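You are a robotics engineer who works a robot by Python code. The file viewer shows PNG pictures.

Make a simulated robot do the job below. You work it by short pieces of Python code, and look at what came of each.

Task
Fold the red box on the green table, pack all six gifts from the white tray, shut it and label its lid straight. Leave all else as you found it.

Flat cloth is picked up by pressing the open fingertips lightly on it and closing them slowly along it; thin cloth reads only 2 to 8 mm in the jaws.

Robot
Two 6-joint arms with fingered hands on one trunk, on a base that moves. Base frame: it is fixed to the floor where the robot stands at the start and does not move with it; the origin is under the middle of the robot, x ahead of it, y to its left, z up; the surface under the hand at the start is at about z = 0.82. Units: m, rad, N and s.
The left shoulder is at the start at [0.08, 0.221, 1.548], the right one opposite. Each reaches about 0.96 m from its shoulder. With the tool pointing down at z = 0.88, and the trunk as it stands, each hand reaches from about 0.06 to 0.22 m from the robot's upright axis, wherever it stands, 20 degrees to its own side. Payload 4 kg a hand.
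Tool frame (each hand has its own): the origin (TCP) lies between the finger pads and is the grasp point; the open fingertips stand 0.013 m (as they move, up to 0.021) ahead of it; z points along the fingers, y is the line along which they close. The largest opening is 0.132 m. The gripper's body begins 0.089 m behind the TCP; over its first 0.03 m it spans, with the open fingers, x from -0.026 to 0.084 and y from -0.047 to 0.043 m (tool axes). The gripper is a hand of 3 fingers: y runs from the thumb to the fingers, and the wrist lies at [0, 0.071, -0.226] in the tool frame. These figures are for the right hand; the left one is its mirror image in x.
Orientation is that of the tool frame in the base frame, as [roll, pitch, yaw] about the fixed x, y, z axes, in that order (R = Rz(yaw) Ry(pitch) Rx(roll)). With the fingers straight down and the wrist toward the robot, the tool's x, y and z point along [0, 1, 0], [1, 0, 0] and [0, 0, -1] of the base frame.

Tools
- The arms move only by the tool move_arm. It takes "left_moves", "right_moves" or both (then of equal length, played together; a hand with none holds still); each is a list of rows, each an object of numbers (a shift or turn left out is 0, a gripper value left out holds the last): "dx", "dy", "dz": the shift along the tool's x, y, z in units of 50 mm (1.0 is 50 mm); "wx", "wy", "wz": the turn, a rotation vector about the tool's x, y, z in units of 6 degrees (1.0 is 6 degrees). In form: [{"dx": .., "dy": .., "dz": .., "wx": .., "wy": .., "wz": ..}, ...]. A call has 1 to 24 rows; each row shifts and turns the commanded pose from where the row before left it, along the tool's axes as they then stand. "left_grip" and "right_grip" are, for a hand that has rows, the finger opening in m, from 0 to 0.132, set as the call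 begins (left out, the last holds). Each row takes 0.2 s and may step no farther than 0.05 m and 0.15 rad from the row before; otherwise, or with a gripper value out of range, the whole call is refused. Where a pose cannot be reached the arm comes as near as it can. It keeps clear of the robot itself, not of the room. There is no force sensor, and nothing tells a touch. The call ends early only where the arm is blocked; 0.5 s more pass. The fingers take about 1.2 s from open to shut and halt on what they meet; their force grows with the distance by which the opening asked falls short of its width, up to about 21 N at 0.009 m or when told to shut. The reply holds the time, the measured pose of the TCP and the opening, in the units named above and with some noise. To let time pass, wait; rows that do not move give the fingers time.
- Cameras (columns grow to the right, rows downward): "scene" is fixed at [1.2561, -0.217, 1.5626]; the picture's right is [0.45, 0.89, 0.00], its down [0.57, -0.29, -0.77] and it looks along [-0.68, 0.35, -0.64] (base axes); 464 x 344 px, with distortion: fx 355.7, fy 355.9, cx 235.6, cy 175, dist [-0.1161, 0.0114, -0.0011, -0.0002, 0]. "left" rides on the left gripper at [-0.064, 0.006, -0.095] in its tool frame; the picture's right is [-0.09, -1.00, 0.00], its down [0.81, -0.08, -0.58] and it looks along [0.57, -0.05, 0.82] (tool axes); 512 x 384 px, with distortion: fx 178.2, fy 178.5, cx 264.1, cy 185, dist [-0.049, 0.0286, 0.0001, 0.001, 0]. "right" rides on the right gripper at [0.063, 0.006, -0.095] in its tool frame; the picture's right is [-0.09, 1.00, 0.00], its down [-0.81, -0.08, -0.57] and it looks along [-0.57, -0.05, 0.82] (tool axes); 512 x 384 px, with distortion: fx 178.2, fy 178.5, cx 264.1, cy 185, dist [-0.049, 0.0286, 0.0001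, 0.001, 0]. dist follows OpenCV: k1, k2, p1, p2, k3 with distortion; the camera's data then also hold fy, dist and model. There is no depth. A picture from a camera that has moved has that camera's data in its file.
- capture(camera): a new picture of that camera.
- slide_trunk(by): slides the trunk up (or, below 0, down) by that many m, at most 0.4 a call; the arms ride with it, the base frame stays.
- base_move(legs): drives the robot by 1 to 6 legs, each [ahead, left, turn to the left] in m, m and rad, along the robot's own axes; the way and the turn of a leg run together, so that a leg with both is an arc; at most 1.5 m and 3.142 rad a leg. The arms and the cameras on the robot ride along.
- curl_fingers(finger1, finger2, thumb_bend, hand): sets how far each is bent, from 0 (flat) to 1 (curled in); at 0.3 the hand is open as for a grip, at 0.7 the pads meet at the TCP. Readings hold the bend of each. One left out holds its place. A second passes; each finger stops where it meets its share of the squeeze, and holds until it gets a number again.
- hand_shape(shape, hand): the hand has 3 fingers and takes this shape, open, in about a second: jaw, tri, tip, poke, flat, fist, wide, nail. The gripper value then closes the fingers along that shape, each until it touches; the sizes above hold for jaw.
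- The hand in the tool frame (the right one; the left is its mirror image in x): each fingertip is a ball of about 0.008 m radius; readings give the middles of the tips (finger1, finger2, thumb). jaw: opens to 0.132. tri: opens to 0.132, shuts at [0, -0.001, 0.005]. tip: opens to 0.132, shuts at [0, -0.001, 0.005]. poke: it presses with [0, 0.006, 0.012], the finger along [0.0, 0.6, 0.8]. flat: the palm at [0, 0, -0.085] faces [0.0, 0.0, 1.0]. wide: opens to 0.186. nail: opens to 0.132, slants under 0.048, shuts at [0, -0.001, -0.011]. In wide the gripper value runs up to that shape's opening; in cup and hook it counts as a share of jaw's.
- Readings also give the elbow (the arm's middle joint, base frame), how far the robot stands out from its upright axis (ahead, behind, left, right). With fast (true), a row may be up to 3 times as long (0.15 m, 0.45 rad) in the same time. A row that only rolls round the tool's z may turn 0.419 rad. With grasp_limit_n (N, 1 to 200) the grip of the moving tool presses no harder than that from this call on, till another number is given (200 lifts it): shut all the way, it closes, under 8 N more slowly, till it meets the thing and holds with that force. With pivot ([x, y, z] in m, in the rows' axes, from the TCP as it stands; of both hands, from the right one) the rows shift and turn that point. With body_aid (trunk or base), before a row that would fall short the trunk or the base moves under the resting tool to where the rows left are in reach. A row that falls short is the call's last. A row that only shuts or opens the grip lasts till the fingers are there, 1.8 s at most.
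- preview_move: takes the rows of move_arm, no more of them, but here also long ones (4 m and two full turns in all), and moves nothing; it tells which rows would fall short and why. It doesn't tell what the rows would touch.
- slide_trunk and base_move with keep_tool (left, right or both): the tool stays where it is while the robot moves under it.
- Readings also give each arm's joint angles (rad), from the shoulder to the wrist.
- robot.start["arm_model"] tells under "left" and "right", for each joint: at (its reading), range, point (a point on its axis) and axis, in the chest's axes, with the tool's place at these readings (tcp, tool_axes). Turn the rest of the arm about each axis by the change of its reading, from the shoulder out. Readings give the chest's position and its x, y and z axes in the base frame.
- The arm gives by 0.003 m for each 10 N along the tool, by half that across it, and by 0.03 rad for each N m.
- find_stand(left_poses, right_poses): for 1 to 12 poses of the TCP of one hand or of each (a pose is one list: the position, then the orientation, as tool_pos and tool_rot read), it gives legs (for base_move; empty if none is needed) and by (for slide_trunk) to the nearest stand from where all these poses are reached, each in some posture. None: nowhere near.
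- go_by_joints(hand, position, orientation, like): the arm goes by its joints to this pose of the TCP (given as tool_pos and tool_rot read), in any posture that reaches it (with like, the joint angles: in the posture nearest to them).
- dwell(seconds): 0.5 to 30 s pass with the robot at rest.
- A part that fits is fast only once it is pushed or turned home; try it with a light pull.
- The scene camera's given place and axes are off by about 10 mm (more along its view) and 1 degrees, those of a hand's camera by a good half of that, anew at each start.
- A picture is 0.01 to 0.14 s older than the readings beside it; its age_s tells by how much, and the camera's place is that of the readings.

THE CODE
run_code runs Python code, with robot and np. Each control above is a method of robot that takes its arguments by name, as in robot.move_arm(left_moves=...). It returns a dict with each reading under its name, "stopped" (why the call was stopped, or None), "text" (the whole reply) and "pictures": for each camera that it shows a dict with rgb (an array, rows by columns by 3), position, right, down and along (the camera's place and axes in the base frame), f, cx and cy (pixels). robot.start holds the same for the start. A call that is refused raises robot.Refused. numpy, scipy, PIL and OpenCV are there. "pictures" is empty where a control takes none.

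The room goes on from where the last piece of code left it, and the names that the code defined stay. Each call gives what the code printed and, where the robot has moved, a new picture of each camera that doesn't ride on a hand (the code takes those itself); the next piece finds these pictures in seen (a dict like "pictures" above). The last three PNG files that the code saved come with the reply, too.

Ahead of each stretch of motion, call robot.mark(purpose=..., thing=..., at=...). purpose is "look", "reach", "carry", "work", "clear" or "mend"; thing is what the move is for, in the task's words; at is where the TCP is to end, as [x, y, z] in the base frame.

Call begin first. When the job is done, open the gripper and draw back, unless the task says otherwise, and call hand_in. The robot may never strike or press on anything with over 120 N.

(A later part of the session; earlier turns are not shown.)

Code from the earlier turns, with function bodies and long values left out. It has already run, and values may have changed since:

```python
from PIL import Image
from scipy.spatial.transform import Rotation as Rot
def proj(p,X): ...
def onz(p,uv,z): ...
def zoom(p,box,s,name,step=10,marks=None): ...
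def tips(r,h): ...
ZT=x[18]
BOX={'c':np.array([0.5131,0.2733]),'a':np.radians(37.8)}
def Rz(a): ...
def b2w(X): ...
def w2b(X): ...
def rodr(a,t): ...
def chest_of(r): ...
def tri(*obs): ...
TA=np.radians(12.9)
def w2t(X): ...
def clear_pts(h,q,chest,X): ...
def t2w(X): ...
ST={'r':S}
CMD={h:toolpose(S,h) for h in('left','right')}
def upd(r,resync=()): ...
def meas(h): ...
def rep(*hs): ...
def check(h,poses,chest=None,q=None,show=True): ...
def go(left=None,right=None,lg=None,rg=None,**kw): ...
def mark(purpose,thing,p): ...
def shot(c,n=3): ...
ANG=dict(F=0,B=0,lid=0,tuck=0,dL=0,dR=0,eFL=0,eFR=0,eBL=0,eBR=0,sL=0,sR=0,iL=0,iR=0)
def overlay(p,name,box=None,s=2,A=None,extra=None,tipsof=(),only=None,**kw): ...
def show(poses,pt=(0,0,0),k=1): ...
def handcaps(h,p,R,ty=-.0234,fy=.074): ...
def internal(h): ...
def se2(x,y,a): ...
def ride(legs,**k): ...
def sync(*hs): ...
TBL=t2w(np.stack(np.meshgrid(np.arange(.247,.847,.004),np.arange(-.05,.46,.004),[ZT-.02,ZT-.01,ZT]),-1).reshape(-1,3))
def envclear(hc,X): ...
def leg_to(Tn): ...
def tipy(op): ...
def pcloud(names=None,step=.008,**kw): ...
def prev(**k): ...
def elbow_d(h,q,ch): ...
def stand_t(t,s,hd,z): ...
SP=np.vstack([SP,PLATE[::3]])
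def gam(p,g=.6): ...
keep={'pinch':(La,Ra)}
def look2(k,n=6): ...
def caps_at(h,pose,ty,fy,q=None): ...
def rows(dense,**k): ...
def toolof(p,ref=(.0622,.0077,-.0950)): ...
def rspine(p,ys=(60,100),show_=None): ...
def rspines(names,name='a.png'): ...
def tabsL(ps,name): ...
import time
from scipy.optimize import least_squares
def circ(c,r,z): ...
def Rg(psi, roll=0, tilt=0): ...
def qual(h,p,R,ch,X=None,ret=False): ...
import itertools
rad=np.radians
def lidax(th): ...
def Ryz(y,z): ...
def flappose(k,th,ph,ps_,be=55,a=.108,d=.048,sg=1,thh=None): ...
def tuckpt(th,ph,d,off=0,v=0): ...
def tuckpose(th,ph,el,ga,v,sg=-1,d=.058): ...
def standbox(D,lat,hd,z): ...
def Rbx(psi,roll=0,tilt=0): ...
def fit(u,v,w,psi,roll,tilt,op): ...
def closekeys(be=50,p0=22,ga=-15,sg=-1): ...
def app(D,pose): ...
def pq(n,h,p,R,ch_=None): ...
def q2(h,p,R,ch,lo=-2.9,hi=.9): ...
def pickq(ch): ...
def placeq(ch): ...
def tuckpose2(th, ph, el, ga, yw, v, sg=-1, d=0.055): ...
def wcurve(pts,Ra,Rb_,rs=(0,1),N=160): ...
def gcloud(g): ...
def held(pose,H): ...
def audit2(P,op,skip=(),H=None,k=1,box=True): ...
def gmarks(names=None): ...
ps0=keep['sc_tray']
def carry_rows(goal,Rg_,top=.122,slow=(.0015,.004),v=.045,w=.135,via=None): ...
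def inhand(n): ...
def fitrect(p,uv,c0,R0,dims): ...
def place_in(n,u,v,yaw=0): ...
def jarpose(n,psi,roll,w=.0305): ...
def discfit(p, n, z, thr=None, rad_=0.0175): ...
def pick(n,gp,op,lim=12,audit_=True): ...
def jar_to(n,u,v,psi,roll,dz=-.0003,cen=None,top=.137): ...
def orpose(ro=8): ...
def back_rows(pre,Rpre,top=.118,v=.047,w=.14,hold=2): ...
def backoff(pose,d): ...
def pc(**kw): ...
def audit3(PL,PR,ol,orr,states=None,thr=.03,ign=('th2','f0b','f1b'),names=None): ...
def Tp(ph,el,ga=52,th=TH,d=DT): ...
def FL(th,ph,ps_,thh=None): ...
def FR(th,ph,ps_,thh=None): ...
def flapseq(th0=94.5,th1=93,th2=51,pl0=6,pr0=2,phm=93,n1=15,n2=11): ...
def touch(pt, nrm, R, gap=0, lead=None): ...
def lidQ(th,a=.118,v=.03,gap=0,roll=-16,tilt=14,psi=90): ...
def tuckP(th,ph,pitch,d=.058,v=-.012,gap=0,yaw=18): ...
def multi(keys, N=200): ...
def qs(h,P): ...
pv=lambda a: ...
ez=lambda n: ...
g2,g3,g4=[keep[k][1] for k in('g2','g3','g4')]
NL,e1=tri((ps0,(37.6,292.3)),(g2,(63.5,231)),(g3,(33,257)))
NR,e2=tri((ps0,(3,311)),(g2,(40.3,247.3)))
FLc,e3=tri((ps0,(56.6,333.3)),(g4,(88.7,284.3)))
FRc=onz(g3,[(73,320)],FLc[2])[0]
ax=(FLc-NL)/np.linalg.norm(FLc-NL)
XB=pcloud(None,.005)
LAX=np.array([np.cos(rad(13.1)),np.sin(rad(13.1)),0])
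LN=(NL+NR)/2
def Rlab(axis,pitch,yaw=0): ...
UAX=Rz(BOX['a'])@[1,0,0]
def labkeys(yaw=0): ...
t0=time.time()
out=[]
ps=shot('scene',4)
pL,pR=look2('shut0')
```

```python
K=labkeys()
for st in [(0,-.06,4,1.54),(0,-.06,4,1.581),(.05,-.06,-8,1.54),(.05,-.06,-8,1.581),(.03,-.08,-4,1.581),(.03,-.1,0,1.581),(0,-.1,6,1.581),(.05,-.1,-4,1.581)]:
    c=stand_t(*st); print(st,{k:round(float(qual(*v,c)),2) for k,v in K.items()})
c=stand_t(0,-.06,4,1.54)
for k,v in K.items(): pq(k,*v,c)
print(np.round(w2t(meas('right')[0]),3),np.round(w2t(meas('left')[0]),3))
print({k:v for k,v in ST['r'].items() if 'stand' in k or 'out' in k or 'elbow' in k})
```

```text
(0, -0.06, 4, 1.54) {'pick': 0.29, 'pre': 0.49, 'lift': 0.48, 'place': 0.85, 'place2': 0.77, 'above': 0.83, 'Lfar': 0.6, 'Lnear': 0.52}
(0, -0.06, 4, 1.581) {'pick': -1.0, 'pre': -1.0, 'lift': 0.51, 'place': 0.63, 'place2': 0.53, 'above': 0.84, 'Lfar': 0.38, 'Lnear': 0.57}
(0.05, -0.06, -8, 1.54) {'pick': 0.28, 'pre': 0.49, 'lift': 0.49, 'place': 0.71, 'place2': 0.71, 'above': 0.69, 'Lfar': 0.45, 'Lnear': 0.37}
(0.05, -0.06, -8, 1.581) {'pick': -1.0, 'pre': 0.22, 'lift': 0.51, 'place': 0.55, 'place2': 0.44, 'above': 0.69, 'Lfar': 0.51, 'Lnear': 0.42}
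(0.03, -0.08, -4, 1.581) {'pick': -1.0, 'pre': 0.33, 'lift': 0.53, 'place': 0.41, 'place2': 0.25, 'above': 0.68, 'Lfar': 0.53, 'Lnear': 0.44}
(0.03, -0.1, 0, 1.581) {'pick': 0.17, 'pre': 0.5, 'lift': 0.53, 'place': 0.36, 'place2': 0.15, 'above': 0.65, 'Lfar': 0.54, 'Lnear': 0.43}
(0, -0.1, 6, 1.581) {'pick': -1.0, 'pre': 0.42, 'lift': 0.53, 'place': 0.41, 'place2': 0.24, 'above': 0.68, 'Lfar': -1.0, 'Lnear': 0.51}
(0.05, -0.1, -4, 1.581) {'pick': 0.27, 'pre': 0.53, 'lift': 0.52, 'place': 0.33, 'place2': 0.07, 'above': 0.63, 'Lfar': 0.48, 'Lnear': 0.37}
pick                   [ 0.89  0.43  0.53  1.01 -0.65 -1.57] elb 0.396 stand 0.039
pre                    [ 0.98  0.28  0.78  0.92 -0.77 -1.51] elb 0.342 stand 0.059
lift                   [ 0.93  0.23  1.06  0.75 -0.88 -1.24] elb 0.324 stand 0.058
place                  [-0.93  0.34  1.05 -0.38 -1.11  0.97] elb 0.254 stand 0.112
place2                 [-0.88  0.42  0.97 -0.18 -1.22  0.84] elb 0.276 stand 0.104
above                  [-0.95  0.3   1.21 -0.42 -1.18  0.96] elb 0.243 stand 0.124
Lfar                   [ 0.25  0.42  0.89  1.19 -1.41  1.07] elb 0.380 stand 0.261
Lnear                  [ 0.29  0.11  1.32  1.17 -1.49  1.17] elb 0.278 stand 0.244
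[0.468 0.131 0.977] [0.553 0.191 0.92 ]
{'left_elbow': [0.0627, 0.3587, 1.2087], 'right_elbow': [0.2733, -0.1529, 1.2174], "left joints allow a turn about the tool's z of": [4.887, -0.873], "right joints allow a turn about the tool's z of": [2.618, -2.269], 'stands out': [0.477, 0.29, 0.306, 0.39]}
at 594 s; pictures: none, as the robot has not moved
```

```python
chn=chest_of(ST['r'])
STD=(0,-.06,4,1.54); cN=stand_t(*STD)
X=t2w([STD[0],STD[1],0]); TN=se2(X[0],X[1],TA+np.radians(STD[2])); T0=se2(*ST['r']['robot x, y, heading'])
Dm=TN@np.linalg.inv(T0); da=np.arctan2(Dm[1,0],Dm[0,0]); dz=STD[3]-chn[0][2]
print(leg_to(TN),dz)
def carried(pose): return Rz(da)@pose[0]+[Dm[0,2],Dm[1,2],dz],Rz(da)@pose[1]
def tw(t,s,w): X=t2w([t,s,0]); return np.array([X[0],X[1],ZT+w])
for (t,s,w,pt,yw) in [(.60,.0,.38,15,10),(.62,-.05,.38,15,5),(.62,-.1,.37,15,5),(.64,-.15,.36,15,0)]:
    P=(tw(t,s,w),Rlab(LAX,pt,yw)); pq('before',"right",*P,chn); pq('after','right',*carried(P),cN)
for (u,v,w) in [(.05,.1,.19),(.05,.12,.2),(.03,.1,.19)]:
    P=(b2w((u,v,w)),Rbx(90,-16,22)); pq('Lbefore','left',*P,chn); pq('Lafter','left',*P,cN)
print(np.round(w2t(SP).min(0),3),np.round(w2t(SP).max(0),3))
```

```text
[-0.1463, -0.151, -0.036] -0.04139999999999988
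before                 [-0.32 -0.5   2.45 -0.14 -1.36  0.23] elb 0.180 stand 0.121
after                  [-0.3  -0.5   2.45 -0.13 -1.35  0.22] elb 0.177 stand 0.072
before                 [-0.13 -0.48  2.44 -0.08 -1.36  0.13] elb 0.152 stand 0.121
after                  [-0.1  -0.48  2.44 -0.07 -1.35  0.11] elb 0.148 stand 0.065
before                 [ 0.14 -0.5   2.42  0.07 -1.32 -0.12] elb 0.113 stand 0.110
after                  [ 0.16 -0.5   2.42  0.09 -1.32 -0.14] elb 0.110 stand 0.057
before                 [ 0.29 -0.44  2.35  0.11 -1.32 -0.18] elb 0.104 stand 0.110
after                  [ 0.31 -0.44  2.35  0.12 -1.32 -0.2 ] elb 0.102 stand 0.040
Lbefore                [ 0.15 -0.07  1.69  1.11 -1.47  1.39] elb 0.213 stand 0.363
Lafter                 [ 0.42  0.42  1.18  1.11 -1.67  1.26] elb 0.386 stand 0.289
Lbefore                [ 0.2  -0.07  1.71  1.11 -1.53  1.39] elb 0.215 stand 0.363
Lafter                 [ 0.45  0.44  1.18  1.11 -1.71  1.26] elb 0.393 stand 0.297
Lbefore                [ 0.15 -0.12  1.74  1.11 -1.47  1.38] elb 0.195 stand 0.359
Lafter                 [ 0.43  0.36  1.27  1.12 -1.7   1.28] elb 0.367 stand 0.288
[ 0.246 -0.488  0.822] [ 0.467 -0.053  1.09 ]
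at 594 s; pictures: none, as the robot has not moved
```

```python
sync()
LW=(b2w((.045,.10,.19)),Rbx(90,-16,22))
p0,R0=CMD['left']
PL=rows(wcurve([p0,p0+[0,0,.02],(p0+LW[0])/2+[0,0,.018],LW[0]],R0,LW[1],rs=(.15,1)),v=.028)
show(PL); check('left',PL); prev(left=PL)
for f in np.linspace(0,1,5):
    st=np.array([.133,.103,6.06,1.581])*(1-f)+f*np.array([0,-.06,4,1.581]); c=stand_t(*st)
    pq(('R',round(f,2)),'right',*CMD['right'],c); pq(('L',round(f,2)),'left',*LW,c)
pq('R','right',*CMD['right'],cN); pq('L','left',*LW,cN)
```

```text
[[-24, 22, 112], [-20, 26, 133], [-6, 42, 149], [9, 59, 162], [24, 77, 175], [38, 92, 185], [45, 100, 190]]
left 7 rows: ik err 0.0000 margin 0.54 max step 0.09 stand clear 0.250 (row 0) min|q6| 1.08 end q [ 0.15 -0.08  1.7   1.11 -1.47  1.39]
every row is in reach
left 
('R', np.float64(0.0)) [-1.41 -0.37  1.56 -1.22 -1.64  0.24] elb 0.270 stand 0.089
('L', np.float64(0.0)) [ 0.14 -0.09  1.71  1.1  -1.46  1.39] elb 0.206 stand 0.367
('R', np.float64(0.25)) [-1.29 -0.25  1.48 -1.27 -1.53  0.17] elb 0.235 stand 0.089
('L', np.float64(0.25)) [ 0.23  0.02  1.59  1.11 -1.53  1.35] elb 0.245 stand 0.341
('R', np.float64(0.5)) [-1.21 -0.13  1.37 -1.3  -1.46  0.13] elb 0.209 stand 0.089
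('L', np.float64(0.5)) [ 0.3   0.14  1.45  1.11 -1.58  1.3 ] elb 0.288 stand 0.322
('R', np.float64(0.75)) [-1.15  0.01  1.22 -1.32 -1.4   0.12] elb 0.198 stand 0.089
('L', np.float64(0.75)) [ 0.37  0.27  1.27  1.11 -1.61  1.23] elb 0.336 stand 0.311
('R', np.float64(1.0)) [-1.11  0.16  1.04 -1.34 -1.34  0.15] elb 0.205 stand 0.089
('L', np.float64(1.0)) [ 0.42  0.42  1.05  1.1  -1.62  1.15] elb 0.387 stand 0.308
R                      [-1.11  0.1   1.24 -1.31 -1.38  0.  ] elb 0.201 stand 0.089
L                      [ 0.42  0.4   1.2   1.11 -1.68  1.27] elb 0.381 stand 0.289
at 594 s; pictures: scene
```

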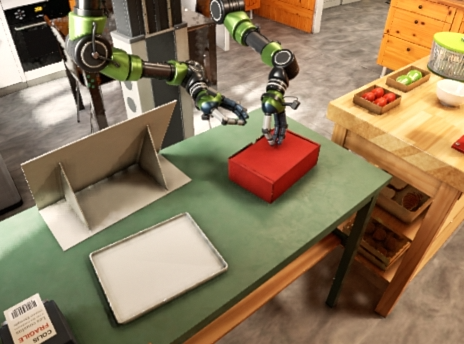

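```python
mark('clear','lid of the red box',LW[0])
r=go(left=PL); rep()
ps=shot('scene',4); pL,pR=look2('shut1')
overlay(ps,'a.png',box=(200,90,340,220),s=7,only=['lid'])
overlay(pL,'b.png',s=2,only=['lid'])
Image.fromarray(pR['rgb']).resize((1024,768),Image.BICUBIC).save('c.png')
```

```text
left tcp(box) [ 43.5  98.1 189.9] err [-1.5 -1.9 -0.1] [0.1 0.2 0.2] open 0.0041 bend [0.69, 0.68, 0.69] q [ 0.14 -0.1   1.72  1.1  -1.46  1.4 ]
    tips(box) [[56.6, 107.1, 184.1], [34.1, 104.6, 177.2], [44.5, 85.8, 191.0]] local [[-12.1, 10.5, 5.5], [11.5, 10.8, 6.4], [0.0, -11.8, 3.7]]
right tcp(box) [-117.6  -24.3  158. ] err [ 1.2 -0.9  0.3] [ 0.   0.5 -0.1] open 0.0035 bend [0.69, 0.69, 0.69] q [-1.42 -0.36  1.56 -1.22 -1.65  0.24]
    tips(box) [[-119.2, -14.1, 145.3], [-111.7, -12.4, 168.0], [-110.9, -32.9, 156.5]] local [[11.9, 9.5, 6.0], [-12.1, 10.1, 5.5], [-0.4, -10.3, 3.9]]
t 596.7 chest [0.1089, 0.1295, 1.5814] base [0.1061, 0.1302, 0.331]
at 597 s; pictures: scene, a.png, b.png, c.png
```

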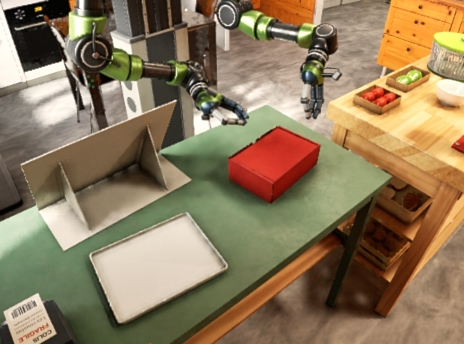

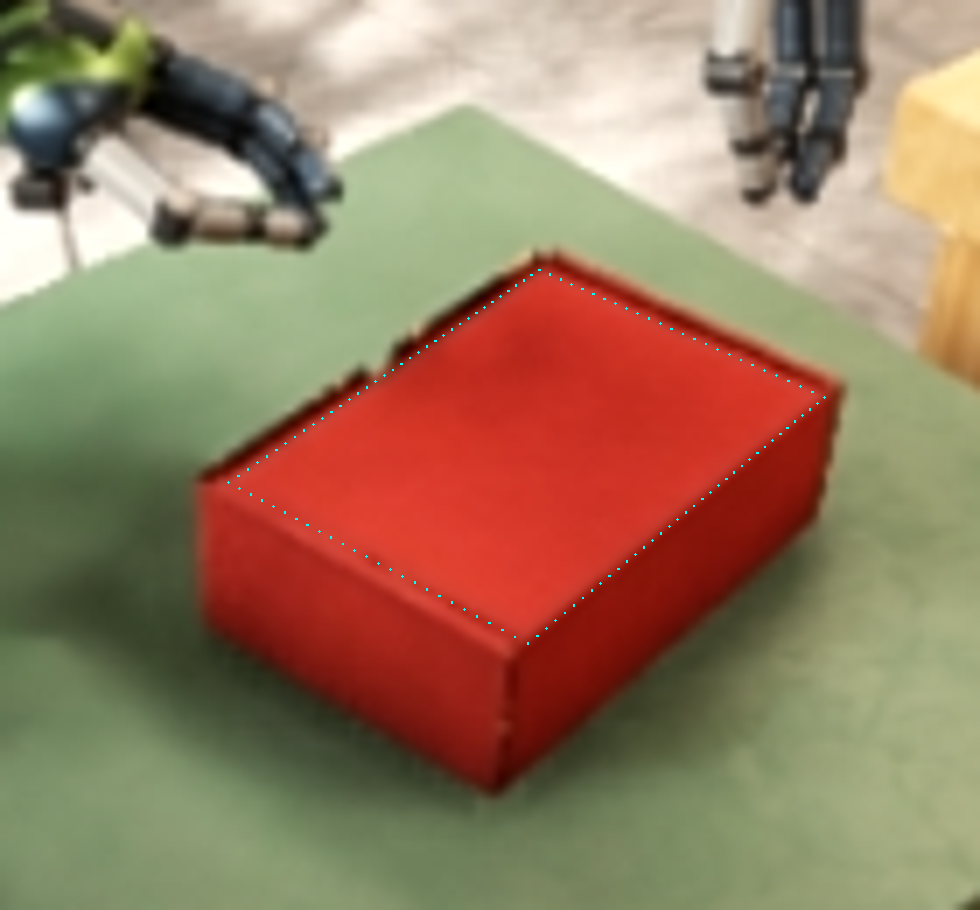

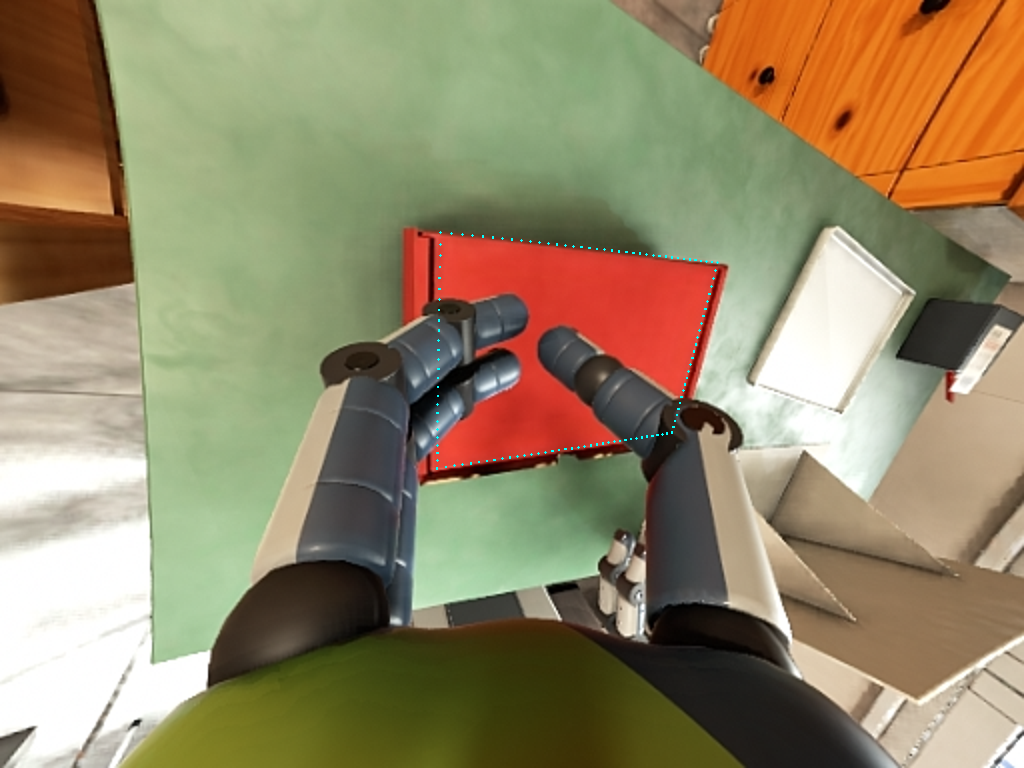

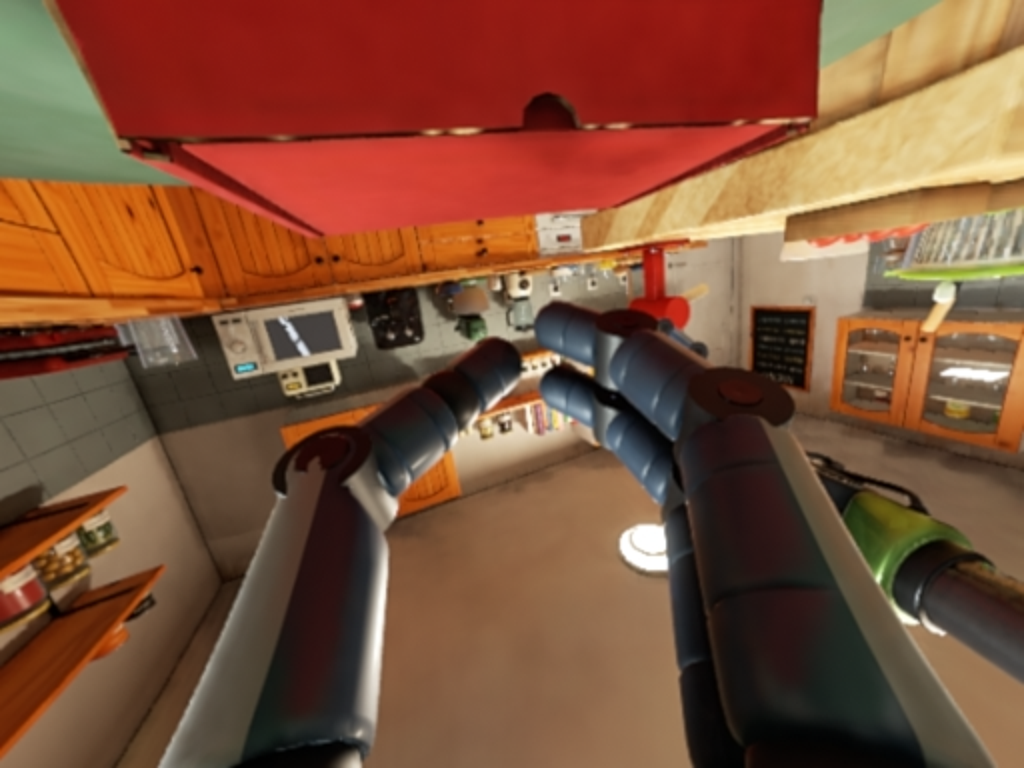

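```python
mark('reach','label',K['pre'][1])
D=ride([leg_to(TN)],keep_tool='both'); print(ST['r']['stopped']); 
r=robot.slide_trunk(by=-0.04,keep_tool='both'); upd(r)
rep(); chn=chest_of(ST['r']); print(np.round(w2t(np.r_[ST['r']['robot x, y, heading'][:2],0]),3),np.degrees(ST['r']['robot x, y, heading'][2]-TA))
for h in('left','right'): print(h,np.round(internal(h)*1000,1))
```

```text
None
left tcp(box) [ 39.8 105.7 191.4] err [-5.2  5.7  1.4] [-0.  -0.3  0.7] open 0.0041 bend [0.69, 0.68, 0.69] q [ 0.43  0.38  1.23  1.12 -1.68  1.27]
    tips(box) [[52.9, 114.9, 185.7], [30.5, 112.1, 178.7], [41.0, 93.5, 192.5]] local [[-12.1, 10.5, 5.5], [11.5, 10.8, 6.4], [0.0, -11.8, 3.7]]
right tcp(box) [-121.5  -17.1  157.8] err [-2.7  6.4  0.1] [0.2 0.3 0.1] open 0.0035 bend [0.69, 0.69, 0.69] q [-1.12  0.1   1.23 -1.31 -1.39  0.01]
    tips(box) [[-123.1, -6.8, 145.2], [-115.6, -5.2, 167.9], [-114.8, -25.7, 156.2]] local [[11.9, 9.5, 6.0], [-12.1, 10.1, 5.5], [-0.4, -10.3, 3.9]]
t 603.2 chest [0.0132, -0.0556, 1.5432] base [0.0116, -0.0524, 0.302]
[-0.    -0.054  0.   ] 4.40332541295086
left [-6.8  3.6  1.1]
right [-5.   3.  -0.3]
at 603 s; pictures: scene
```

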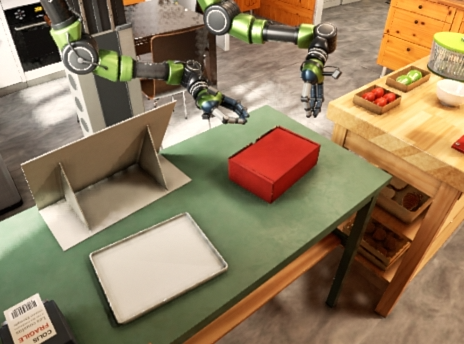

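```python
for h in('left','right'): CMD[h]=meas(h)
sync(); rep()
def wmulti(keys,N=240):
    return multi([(w2b(p),R) for p,R in keys],N)
# printer + label cloud
LS=np.array([-LAX[1],LAX[0],0])
PRN=np.array([LN+LAX*a+LS*b+[0,0,c] for a in np.arange(.036,.22,.01) for b in np.arange(-.07,.071,.01) for c in(-.07,-.05,-.03,-.015,-.003)])
LBL=np.array([LN+LAX*a+LS*b for a in np.arange(0,.118,.009) for b in np.arange(-.038,.039,.0095)])
Rp=Rlab(LAX,6); pinch=LN+LAX*.012-Rp@[0,0,.0045]
PRE=(pinch-LAX*.06+[0,0,.004],Rp)
def aud(P,op=.04,Xs=None,h='right'):
    q=None; w={}
    for i,ps_ in enumerate(P):
        A_,q=caps_at(h,ps_,-tipy(op),tipy(op),q)
        for k,X_ in (Xs or {'stand':SP,'prn':PRN,'lbl':LBL,'box':XB,'tbl':TBL}).items():
            v=envclear(A_,X_)
            if k not in w or v[0]<w[k][0]: w[k]=(*v,i)
        e=round(float(elbow_d(h,q,chn)),3)
        if 'elb' not in w or e<w['elb'][0]: w['elb']=(e,i)
    print(w)
keys=[CMD['right'],(tw(.56,.03,.235),Rlab(LAX,22,12)@rodr([0,0,1],rad(-45))),(tw(.63,-.16,.275),Rlab(LAX,22,4)@rodr([0,0,1],rad(-12))),(tw(.625,-.42,.26),Rlab(LAX,20,-4)),(tw(.575,-.585,.175),Rlab(LAX,14,-3)),PRE]
print(np.round(Rot.from_matrix(Rlab(LAX,22,12).T@CMD['right'][1]).as_rotvec(degrees=True)))
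PR=rows(wmulti(keys),v=.044,w=.135)
print(np.round([w2t(p)*1000-[0,0,ZT*1000] for p,R in PR]).astype(int).tolist())
check('right',PR); aud(PR); print(np.round(qs('right',PR),2))
```

```text
left tcp(box) [ 39.8 105.7 191.4] err [-0.2 -0.1  0.3] [0. 0. 0.] open 0.0041 bend [0.69, 0.68, 0.69] q [ 0.43  0.38  1.23  1.12 -1.68  1.27]
    tips(box) [[52.9, 114.9, 185.7], [30.5, 112.1, 178.7], [41.0, 93.5, 192.5]] local [[-12.1, 10.5, 5.5], [11.5, 10.8, 6.4], [0.0, -11.8, 3.7]]
right tcp(box) [-121.5  -17.1  157.8] err [0.9 1.7 0.4] [0. 0. 0.] open 0.0035 bend [0.69, 0.69, 0.69] q [-1.12  0.1   1.23 -1.31 -1.39  0.01]
    tips(box) [[-123.1, -6.8, 145.2], [-115.6, -5.2, 167.9], [-114.8, -25.7, 156.2]] local [[11.9, 9.5, 6.0], [-12.1, 10.1, 5.5], [-0.4, -10.3, 3.9]]
t 603.2 chest [0.0132, -0.0556, 1.5432] base [0.0116, -0.0524, 0.302]
[-13.  10. -91.]
[[469, 132, 163], [482, 122, 174], [498, 110, 187], [513, 95, 200], [528, 77, 212], [543, 57, 223], [558, 34, 234], [572, 7, 243], [587, -24, 253], [602, -59, 263], [616, -99, 270], [627, -141, 275], [633, -184, 275], [635, -227, 274], [636, -270, 272], [634, -314, 269], [631, -357, 266], [627, -400, 262], [622, -442, 256], [612, -483, 244], [601, -521, 227], [588, -557, 206], [575, -585, 176], [566, -598, 136], [560, -604, 100], [558, -605, 80]]
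right 26 rows: ik err 0.0000 margin 0.49 max step 0.24 stand clear 0.005 (row 20) min|q6| 0.78 end q [ 1.    0.26  0.81  0.91 -0.78 -1.51]
{'stand': (0.013, 'neck', 20), 'prn': (0.077, 'th2', 24), 'lbl': (0.041, 'th2', 24), 'box': (0.072, 'th2', 0), 'tbl': (0.117, 'cam', 0), 'elb': (0.203, 0)}
[[-1.1   0.12  1.24 -1.27 -1.39  0.02]
 [-1.07  0.12  1.3  -1.19 -1.42  0.03]
 [-1.02  0.12  1.36 -1.11 -1.44  0.04]
 [-0.98  0.11  1.42 -1.03 -1.47  0.06]
 [-0.92  0.11  1.49 -0.94 -1.49  0.07]
 [-0.86  0.1   1.55 -0.86 -1.51  0.09]
 [-0.79  0.09  1.62 -0.77 -1.52  0.11]
 [-0.72  0.07  1.69 -0.68 -1.52  0.13]
 [-0.63  0.05  1.75 -0.58 -1.51  0.14]
 [-0.52  0.04  1.81 -0.48 -1.5   0.13]
 [-0.41  0.02  1.86 -0.37 -1.48  0.12]
 [-0.29  0.    1.89 -0.28 -1.46  0.1 ]
 [-0.18 -0.02  1.91 -0.21 -1.43  0.07]
 [-0.07 -0.03  1.93 -0.15 -1.4   0.03]
 [ 0.04 -0.04  1.93 -0.08 -1.38 -0.02]
 [ 0.16 -0.05  1.93 -0.01 -1.37 -0.09]
 [ 0.27 -0.04  1.91  0.06 -1.36 -0.16]
 [ 0.39 -0.03  1.88  0.12 -1.35 -0.25]
 [ 0.5  -0.01  1.84  0.19 -1.33 -0.36]
 [ 0.61  0.01  1.77  0.25 -1.3  -0.47]
 [ 0.71  0.03  1.69  0.32 -1.25 -0.6 ]
 [ 0.81  0.06  1.58  0.39 -1.18 -0.74]
 [ 0.89  0.09  1.43  0.48 -1.09 -0.9 ]
 [ 0.95  0.13  1.22  0.62 -0.96 -1.11]
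 [ 0.99  0.2   0.98  0.79 -0.84 -1.34]
 [ 1.    0.26  0.81  0.91 -0.78 -1.51]]
at 603 s; pictures: scene
```

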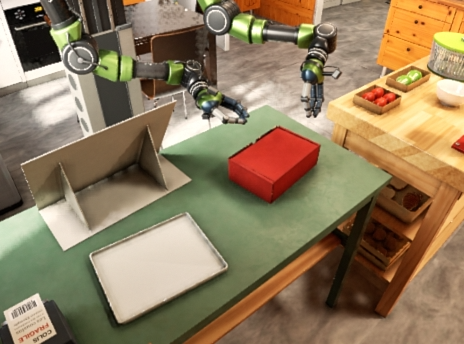

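```python
PRE=(pinch-LAX*.058+[0,0,.022],Rlab(LAX,8))
keys=[CMD['right'],(tw(.56,.03,.24),Rlab(LAX,22,12)@rodr([0,0,1],rad(-45))),(tw(.635,-.17,.28),Rlab(LAX,24,4)@rodr([0,0,1],rad(-12))),(tw(.635,-.45,.275),Rlab(LAX,24,0)),(tw(.59,-.605,.215),Rlab(LAX,20,2)),PRE]
PR=rows(wmulti(keys),v=.047,w=.14,n=24)
print(np.round([w2t(p)*1000-[0,0,ZT*1000] for p,R in PR]).astype(int).tolist())
pp=np.array([CMD['right'][0]]+[p for p,R in PR]); print(np.linalg.norm(np.diff(pp,axis=0),axis=1).max())
RR=Rot.from_matrix([CMD['right'][1]]+[R for p,R in PR]); print((RR[1:]*RR[:-1].inv()).magnitude().max())
check('right',PR); aud(PR); print([round(float(clear_pts('right',q,chn,SP)),3) for q in qs('right',PR)]); prev(right=PR)
```

```text
[[470, 131, 164], [484, 121, 177], [501, 107, 192], [518, 90, 207], [534, 69, 221], [551, 45, 234], [567, 17, 245], [584, -16, 256], [601, -55, 266], [618, -100, 275], [631, -147, 279], [638, -195, 280], [642, -244, 280], [643, -293, 279], [642, -342, 278], [639, -392, 277], [636, -440, 275], [629, -489, 270], [619, -535, 258], [606, -579, 241], [586, -606, 208], [572, -607, 161], [563, -606, 120], [560, -605, 98]]
0.049108425368633565
0.14628333096274743
right 24 rows: ik err 0.0000 margin 0.48 max step 0.19 stand clear 0.017 (row 7) min|q6| 0.85 end q [ 0.99  0.21  0.97  0.78 -0.85 -1.36]
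{'stand': (0.029, 'neck', 6), 'prn': (0.077, 'th2', 22), 'lbl': (0.041, 'th2', 23), 'box': (0.073, 'th2', 0), 'tbl': (0.118, 'cam', 0), 'elb': (0.203, 0)}
[0.09, 0.084, 0.075, 0.063, 0.048, 0.031, 0.018, 0.017, 0.034, 0.052, 0.064, 0.069, 0.07, 0.069, 0.067, 0.063, 0.058, 0.049, 0.051, 0.073, 0.073, 0.072, 0.069, 0.066]
every row is in reach
right
at 603 s; pictures: scene
```

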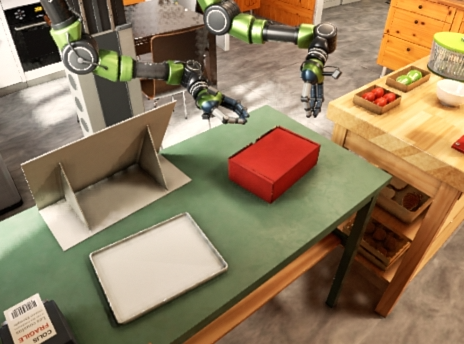

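```python
keys=[CMD['right'],(tw(.55,.055,.255),Rlab(LAX,24,10)@rodr([0,0,1],rad(-48))),(tw(.625,-.15,.285),Rlab(LAX,24,4)@rodr([0,0,1],rad(-15))),(tw(.63,-.45,.275),Rlab(LAX,24,0)),(tw(.59,-.60,.212),Rlab(LAX,20,2)),PRE]
PR=rows(wmulti(keys),v=.047,w=.14,n=24)
print(np.round([w2t(p)*1000-[0,0,ZT*1000] for p,R in PR]).astype(int).tolist())
pp=np.array([CMD['right'][0]]+[p for p,R in PR]); print(np.linalg.norm(np.diff(pp,axis=0),axis=1).max())
RR=Rot.from_matrix([CMD['right'][1]]+[R for p,R in PR]); print((RR[1:]*RR[:-1].inv()).magnitude().max())
check('right',PR); aud(PR); print([round(float(clear_pts('right',q,chn,SP)),3) for q in qs('right',PR)]); prev(right=PR)
audit3(None,PR,.004,.04,thr=.06)
```

```text
[[469, 133, 166], [482, 127, 183], [497, 117, 202], [512, 103, 220], [528, 86, 237], [544, 65, 251], [560, 38, 261], [578, 2, 269], [596, -42, 277], [611, -88, 282], [623, -136, 285], [629, -185, 285], [633, -234, 284], [635, -284, 283], [635, -333, 281], [634, -382, 279], [631, -431, 276], [627, -480, 271], [618, -527, 259], [606, -571, 240], [588, -600, 208], [572, -603, 161], [564, -605, 120], [560, -605, 98]]
0.04932964065097395
0.14694058833204704
right 24 rows: ik err 0.0000 margin 0.36 max step 0.19 stand clear 0.038 (row 7) min|q6| 0.85 end q [ 0.99  0.21  0.97  0.78 -0.85 -1.36]
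{'stand': (0.044, 'palm', 7), 'prn': (0.077, 'th2', 22), 'lbl': (0.041, 'th2', 22), 'box': (0.075, 'th2', 0), 'tbl': (0.12, 'cam', 0), 'elb': (0.203, 0)}
[0.093, 0.093, 0.091, 0.084, 0.074, 0.063, 0.049, 0.038, 0.042, 0.054, 0.062, 0.066, 0.067, 0.066, 0.064, 0.061, 0.056, 0.047, 0.046, 0.065, 0.071, 0.069, 0.067, 0.066]
every row is in reach
right 
{'Rstand': (0.044, 'palm', 7)}
at 603 s; pictures: scene
```

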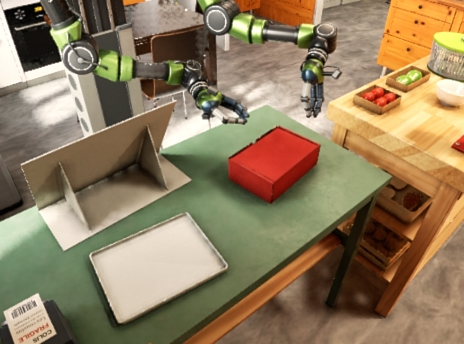

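```python
mark('reach','label',pinch)
r=go(right=PR,rg=.036); rep('right')
ps=shot('scene',4); pL,pR=look2('lab0')
LC=np.array([LN+LS*.03825,LN-LS*.03825,LN-LS*.03825+LAX*.117+[0,0,.002],LN+LS*.03825+LAX*.117+[0,0,.002]])
overlay(ps,'a.png',box=(0,200,150,344),s=6,only=[],extra=LC,tipsof=('right',))
overlay(pR,'b.png',s=2,only=[],extra=LC)
overlay(pL,'c.png',box=(400,120,512,240),s=8,only=[],extra=LC)
```

```text
right tcp(box) [-134.6 -766.2   98.7] err [2.2 0.1 0.3] [-0.1 -0.4  0.3] open 0.0345 bend [0.59, 0.59, 0.59] q [ 1.    0.21  0.97  0.8  -0.86 -1.37]
    tips(box) [[-123.3, -755.8, 123.9], [-127.7, -779.5, 123.8], [-133.5, -766.3, 71.3]] local [[11.9, 26.3, 6.2], [-12.2, 26.0, 5.3], [0.1, -27.0, 4.7]]
t 608.5 chest [0.0142, -0.0578, 1.5429] base [0.0116, -0.0524, 0.302]
at 609 s; pictures: scene, a.png, b.png, c.png
```

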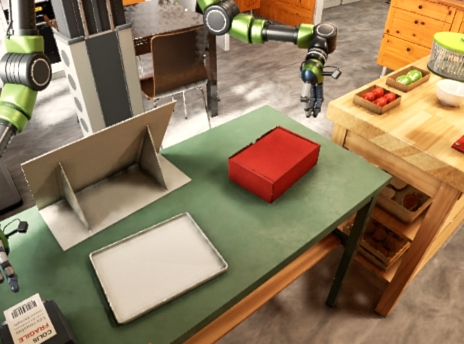

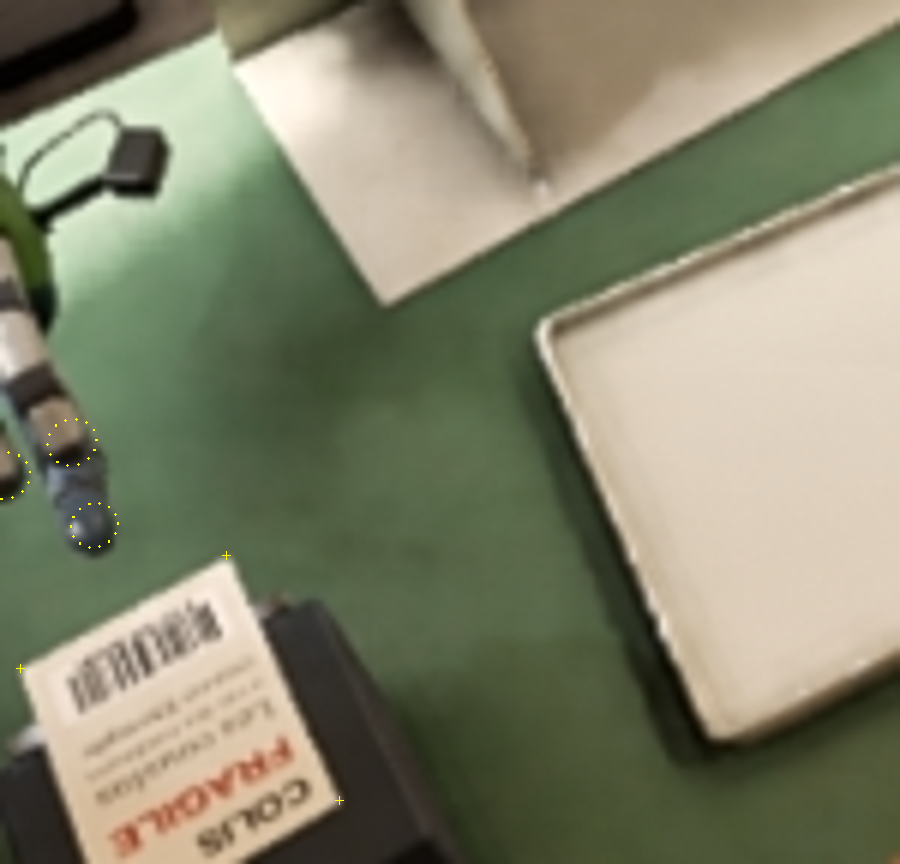

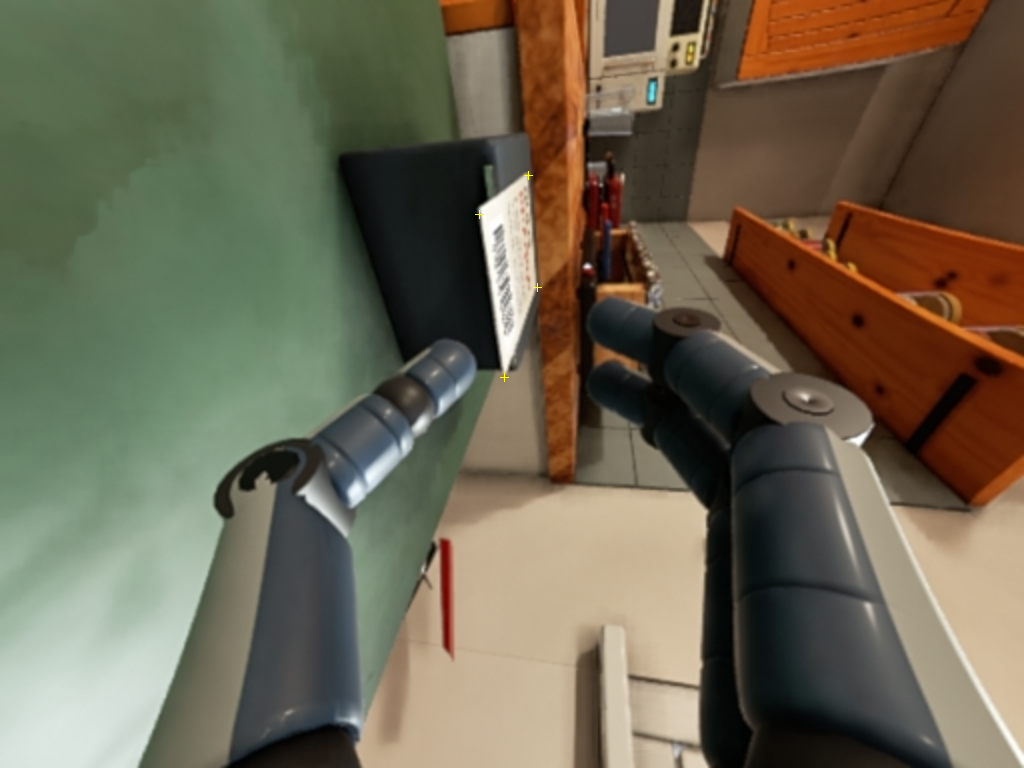

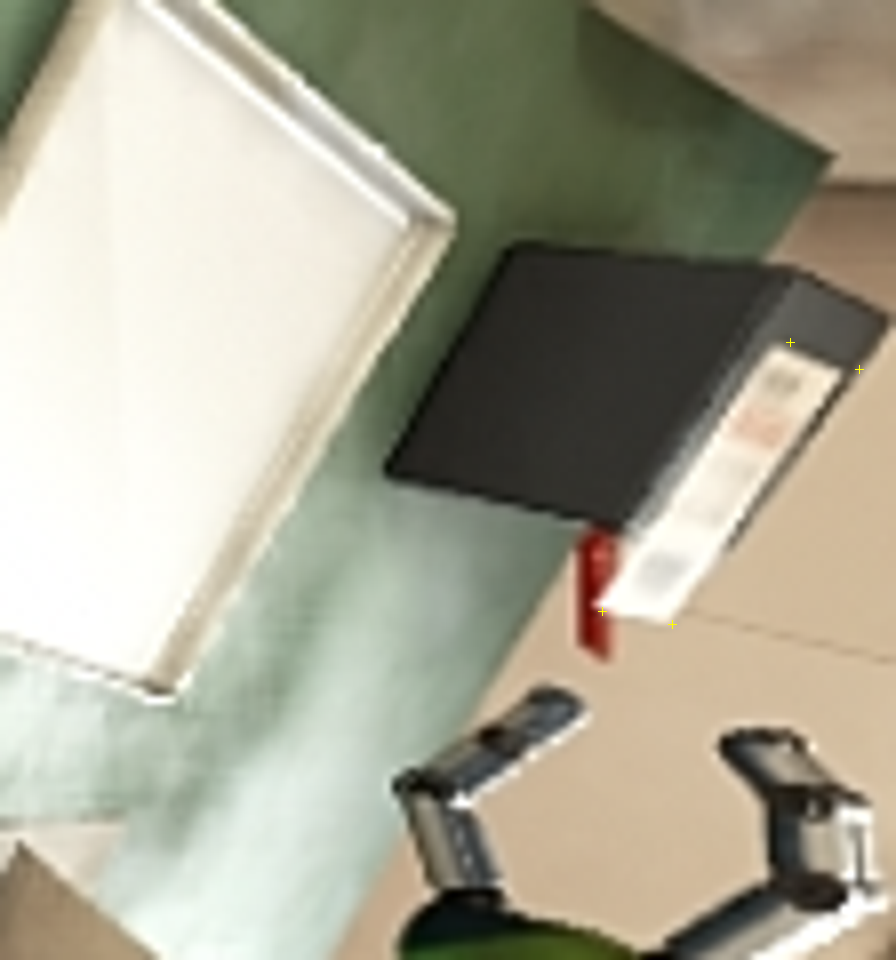

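```python
zoom(pR,(220,70,290,200),8,'a.png',marks=proj(pR,LC))
zoom(ps,(0,280,70,344),14,'b.png',marks=proj(ps,LC))
print(np.round(proj(pR,LC),1),np.round(proj(ps,LC),1))
```

```text
[[239.2 106.8]
 [251.6 188.1]
 [268.  143. ]
 [263.8  87.2]] [[ 37.3 292. ]
 [  2.9 310.9]
 [ 19.  355.1]
 [ 56.1 333. ]]
at 609 s; pictures: a.png, b.png
```

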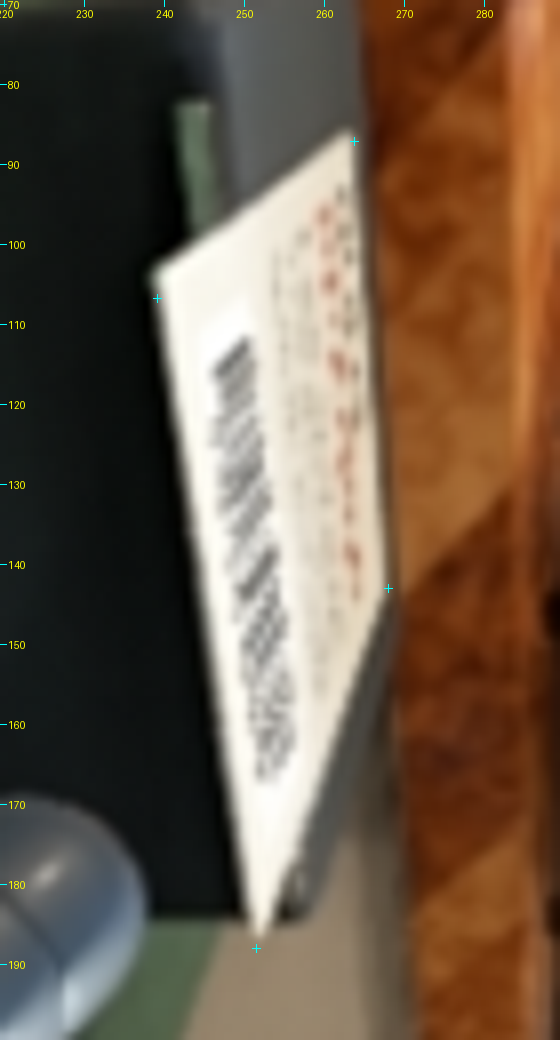

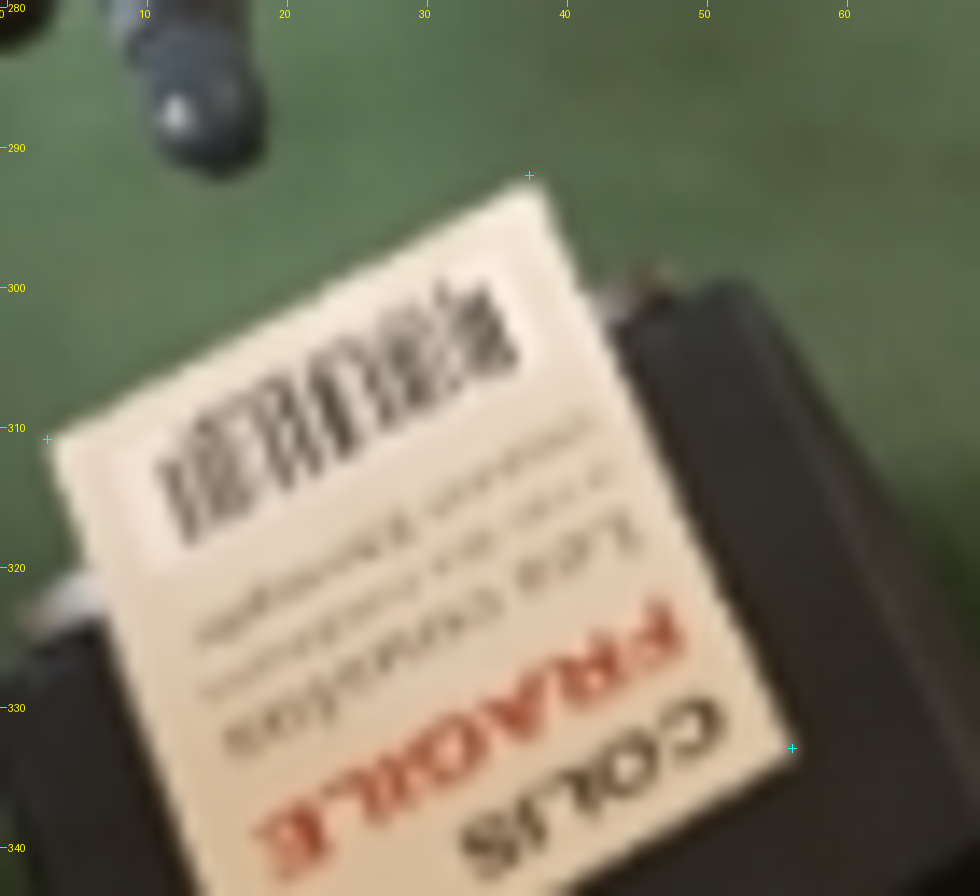

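```python
oR=[(238.3,103.3),(251.5,187),(268,143),(263.2,85.6)]; oS=[(37.8,292.2),(2.7,310.9),None,(56.4,333.6)]
for a,b,c in zip(oR,oS,LC):
    if b: X,e=tri((pR,a),(ps,b)); print(np.round(X,4),e,np.round([(X-c)@LAX,(X-c)@LS,(X-c)[2]],4))
print('cam-vs-cmd',np.round((meas('right')[0]-CMD['right'][0])*1000,1),np.round(internal('right')*1000,1))
def labpts(c,R): return c+np.array([[-1,1,0],[-1,-1,0],[1,-1,0],[1,1,0]])*[.0585,.03825,0]@R.T
R0=np.c_[LAX,LS,[0,0,1]]; c0=LN+LAX*.0585
f=lambda x:(proj(pR,labpts(c0+x[:3],Rot.from_rotvec(x[3:]).as_matrix()@R0))-oR).ravel()
s=least_squares(f,np.zeros(6),x_scale=[.001]*3+[.01]*3); print(np.round(s.x[:3]@R0*1000,1),np.round(np.degrees(s.x[3:]@R0),1),np.round(s.fun,1))
Rp=Rlab(LAX,6); pinch=LN+LAX*.013-Rp@[0,-.0005,.0045]
p0,Ra=CMD['right']
PR=rows(wcurve([p0,pinch-LAX*.043+[0,0,.008],pinch-LAX*.026+[0,0,.001],pinch],Ra,Rp),v=.014)
print(np.round([((p-LN)@R0)*1000 for p,R in PR],1).tolist()); check('right',PR); aud(PR,.036); prev(right=PR)
```

```text
[ 0.7223 -0.4144  0.8947] 0.0008 [ 0.001   0.0016 -0.0005]
[ 0.7395 -0.4902  0.8954] 0.0007 [0.0005 0.0003 0.0002]
[ 0.8367 -0.3884  0.8965] 0.0009 [ 0.0013  0.0009 -0.0007]
cam-vs-cmd [2.  0.9 0.3] [-1.  -0.3  0.4]
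[-2.   2.3  1.2] [-0.5 -0.7 -0.6] [-0.  -0.1  0.   0.2 -0.  -0.5  0.1  0.3]
[[-46.9, -0.0, 18.6], [-39.3, -0.0, 12.1], [-29.3, 0.0, 6.1], [-18.4, -0.0, 2.1], [-6.7, 0.0, 1.3], [3.3, -0.0, 1.0], [8.6, 0.0, 1.0]]
right 7 rows: ik err 0.0000 margin 0.46 max step 0.09 stand clear 0.039 (row 6) min|q6| 0.63 end q [ 0.89  0.45  0.5   1.03 -0.63 -1.59]
{'stand': (0.039, 'fore', 6), 'prn': (0.017, 'th2', 6), 'lbl': (0.017, 'th2', 4), 'box': (0.557, 'cam', 3), 'tbl': (0.446, 'fore', 0), 'elb': (0.322, 0)}
every row is in reach
right
at 609 s; pictures: scene
```

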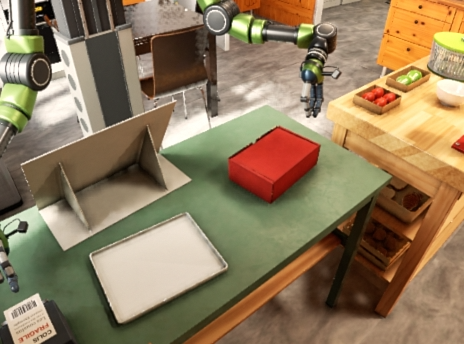

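```python
for op in(.036,0):
    hc=handcaps('right',pinch,Rp,-tipy(op),tipy(op)); print(op,{k:round(float(min(a[2],b[2])-r-ZT),3) for k,(a,b,r) in hc.items()})
    print(np.round((hc['th1'][1]-pinch)@Rp*1000,1),np.round((hc['f0a'][1]-pinch)@Rp*1000,1))
```

```text
0.036 {'th1': 0.018, 'th2': 0.021, 'f0a': 0.103, 'f0b': 0.094, 'f1a': 0.103, 'f1b': 0.094, 'palm': 0.04, 'neck': 0.052, 'wrist': 0.11, 'cam': 0.076, 'pack': 0.062}
[  0.  -51.5 -39.5] [ 12.   51.6 -37.1]
0 {'th1': 0.03, 'th2': 0.033, 'f0a': 0.103, 'f0b': 0.076, 'f1a': 0.103, 'f1b': 0.076, 'palm': 0.04, 'neck': 0.052, 'wrist': 0.11, 'cam': 0.076, 'pack': 0.062}
[ -0.  -38.8 -36. ] [ 12.   39.4 -33. ]
at 609 s; pictures: none, as the robot has not moved
```

```python
r=go(right=PR); rep('right')
pL,pR=look2('lab1'); ps=shot('scene',3)
overlay(pR,'a.png',box=(160,40,380,300),s=4,only=[],extra=LC,tipsof=('right',))
overlay(pL,'b.png',box=(420,130,512,240),s=8,only=[],extra=LC)
overlay(ps,'c.png',box=(0,250,100,344),s=9,only=[],extra=LC,tipsof=('right',))
print(np.round((tips(ST['r'],'right')-LN)@R0*1000,1))
```

```text
right tcp(box) [ -78.4 -774.3   76.1] err [-0.   0.7 -0.8] [-0.2 -0.3  0.1] open 0.0345 bend [0.59, 0.59, 0.59] q [ 0.9   0.45  0.49  1.04 -0.64 -1.61]
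    tips(box) [[-68.0, -763.7, 101.6], [-72.4, -787.4, 101.5], [-76.4, -774.6, 48.8]] local [[11.9, 26.3, 6.2], [-12.2, 26.0, 5.3], [0.1, -27.0, 4.7]]
t 610.6 chest [0.0144, -0.0577, 1.5429] base [0.0116, -0.0524, 0.302]
[[ 17.2  12.7  25.7]
 [ 16.3 -11.4  25.6]
 [ 10.5   0.7 -27.1]]
at 611 s; pictures: scene, a.png, b.png, c.png
```

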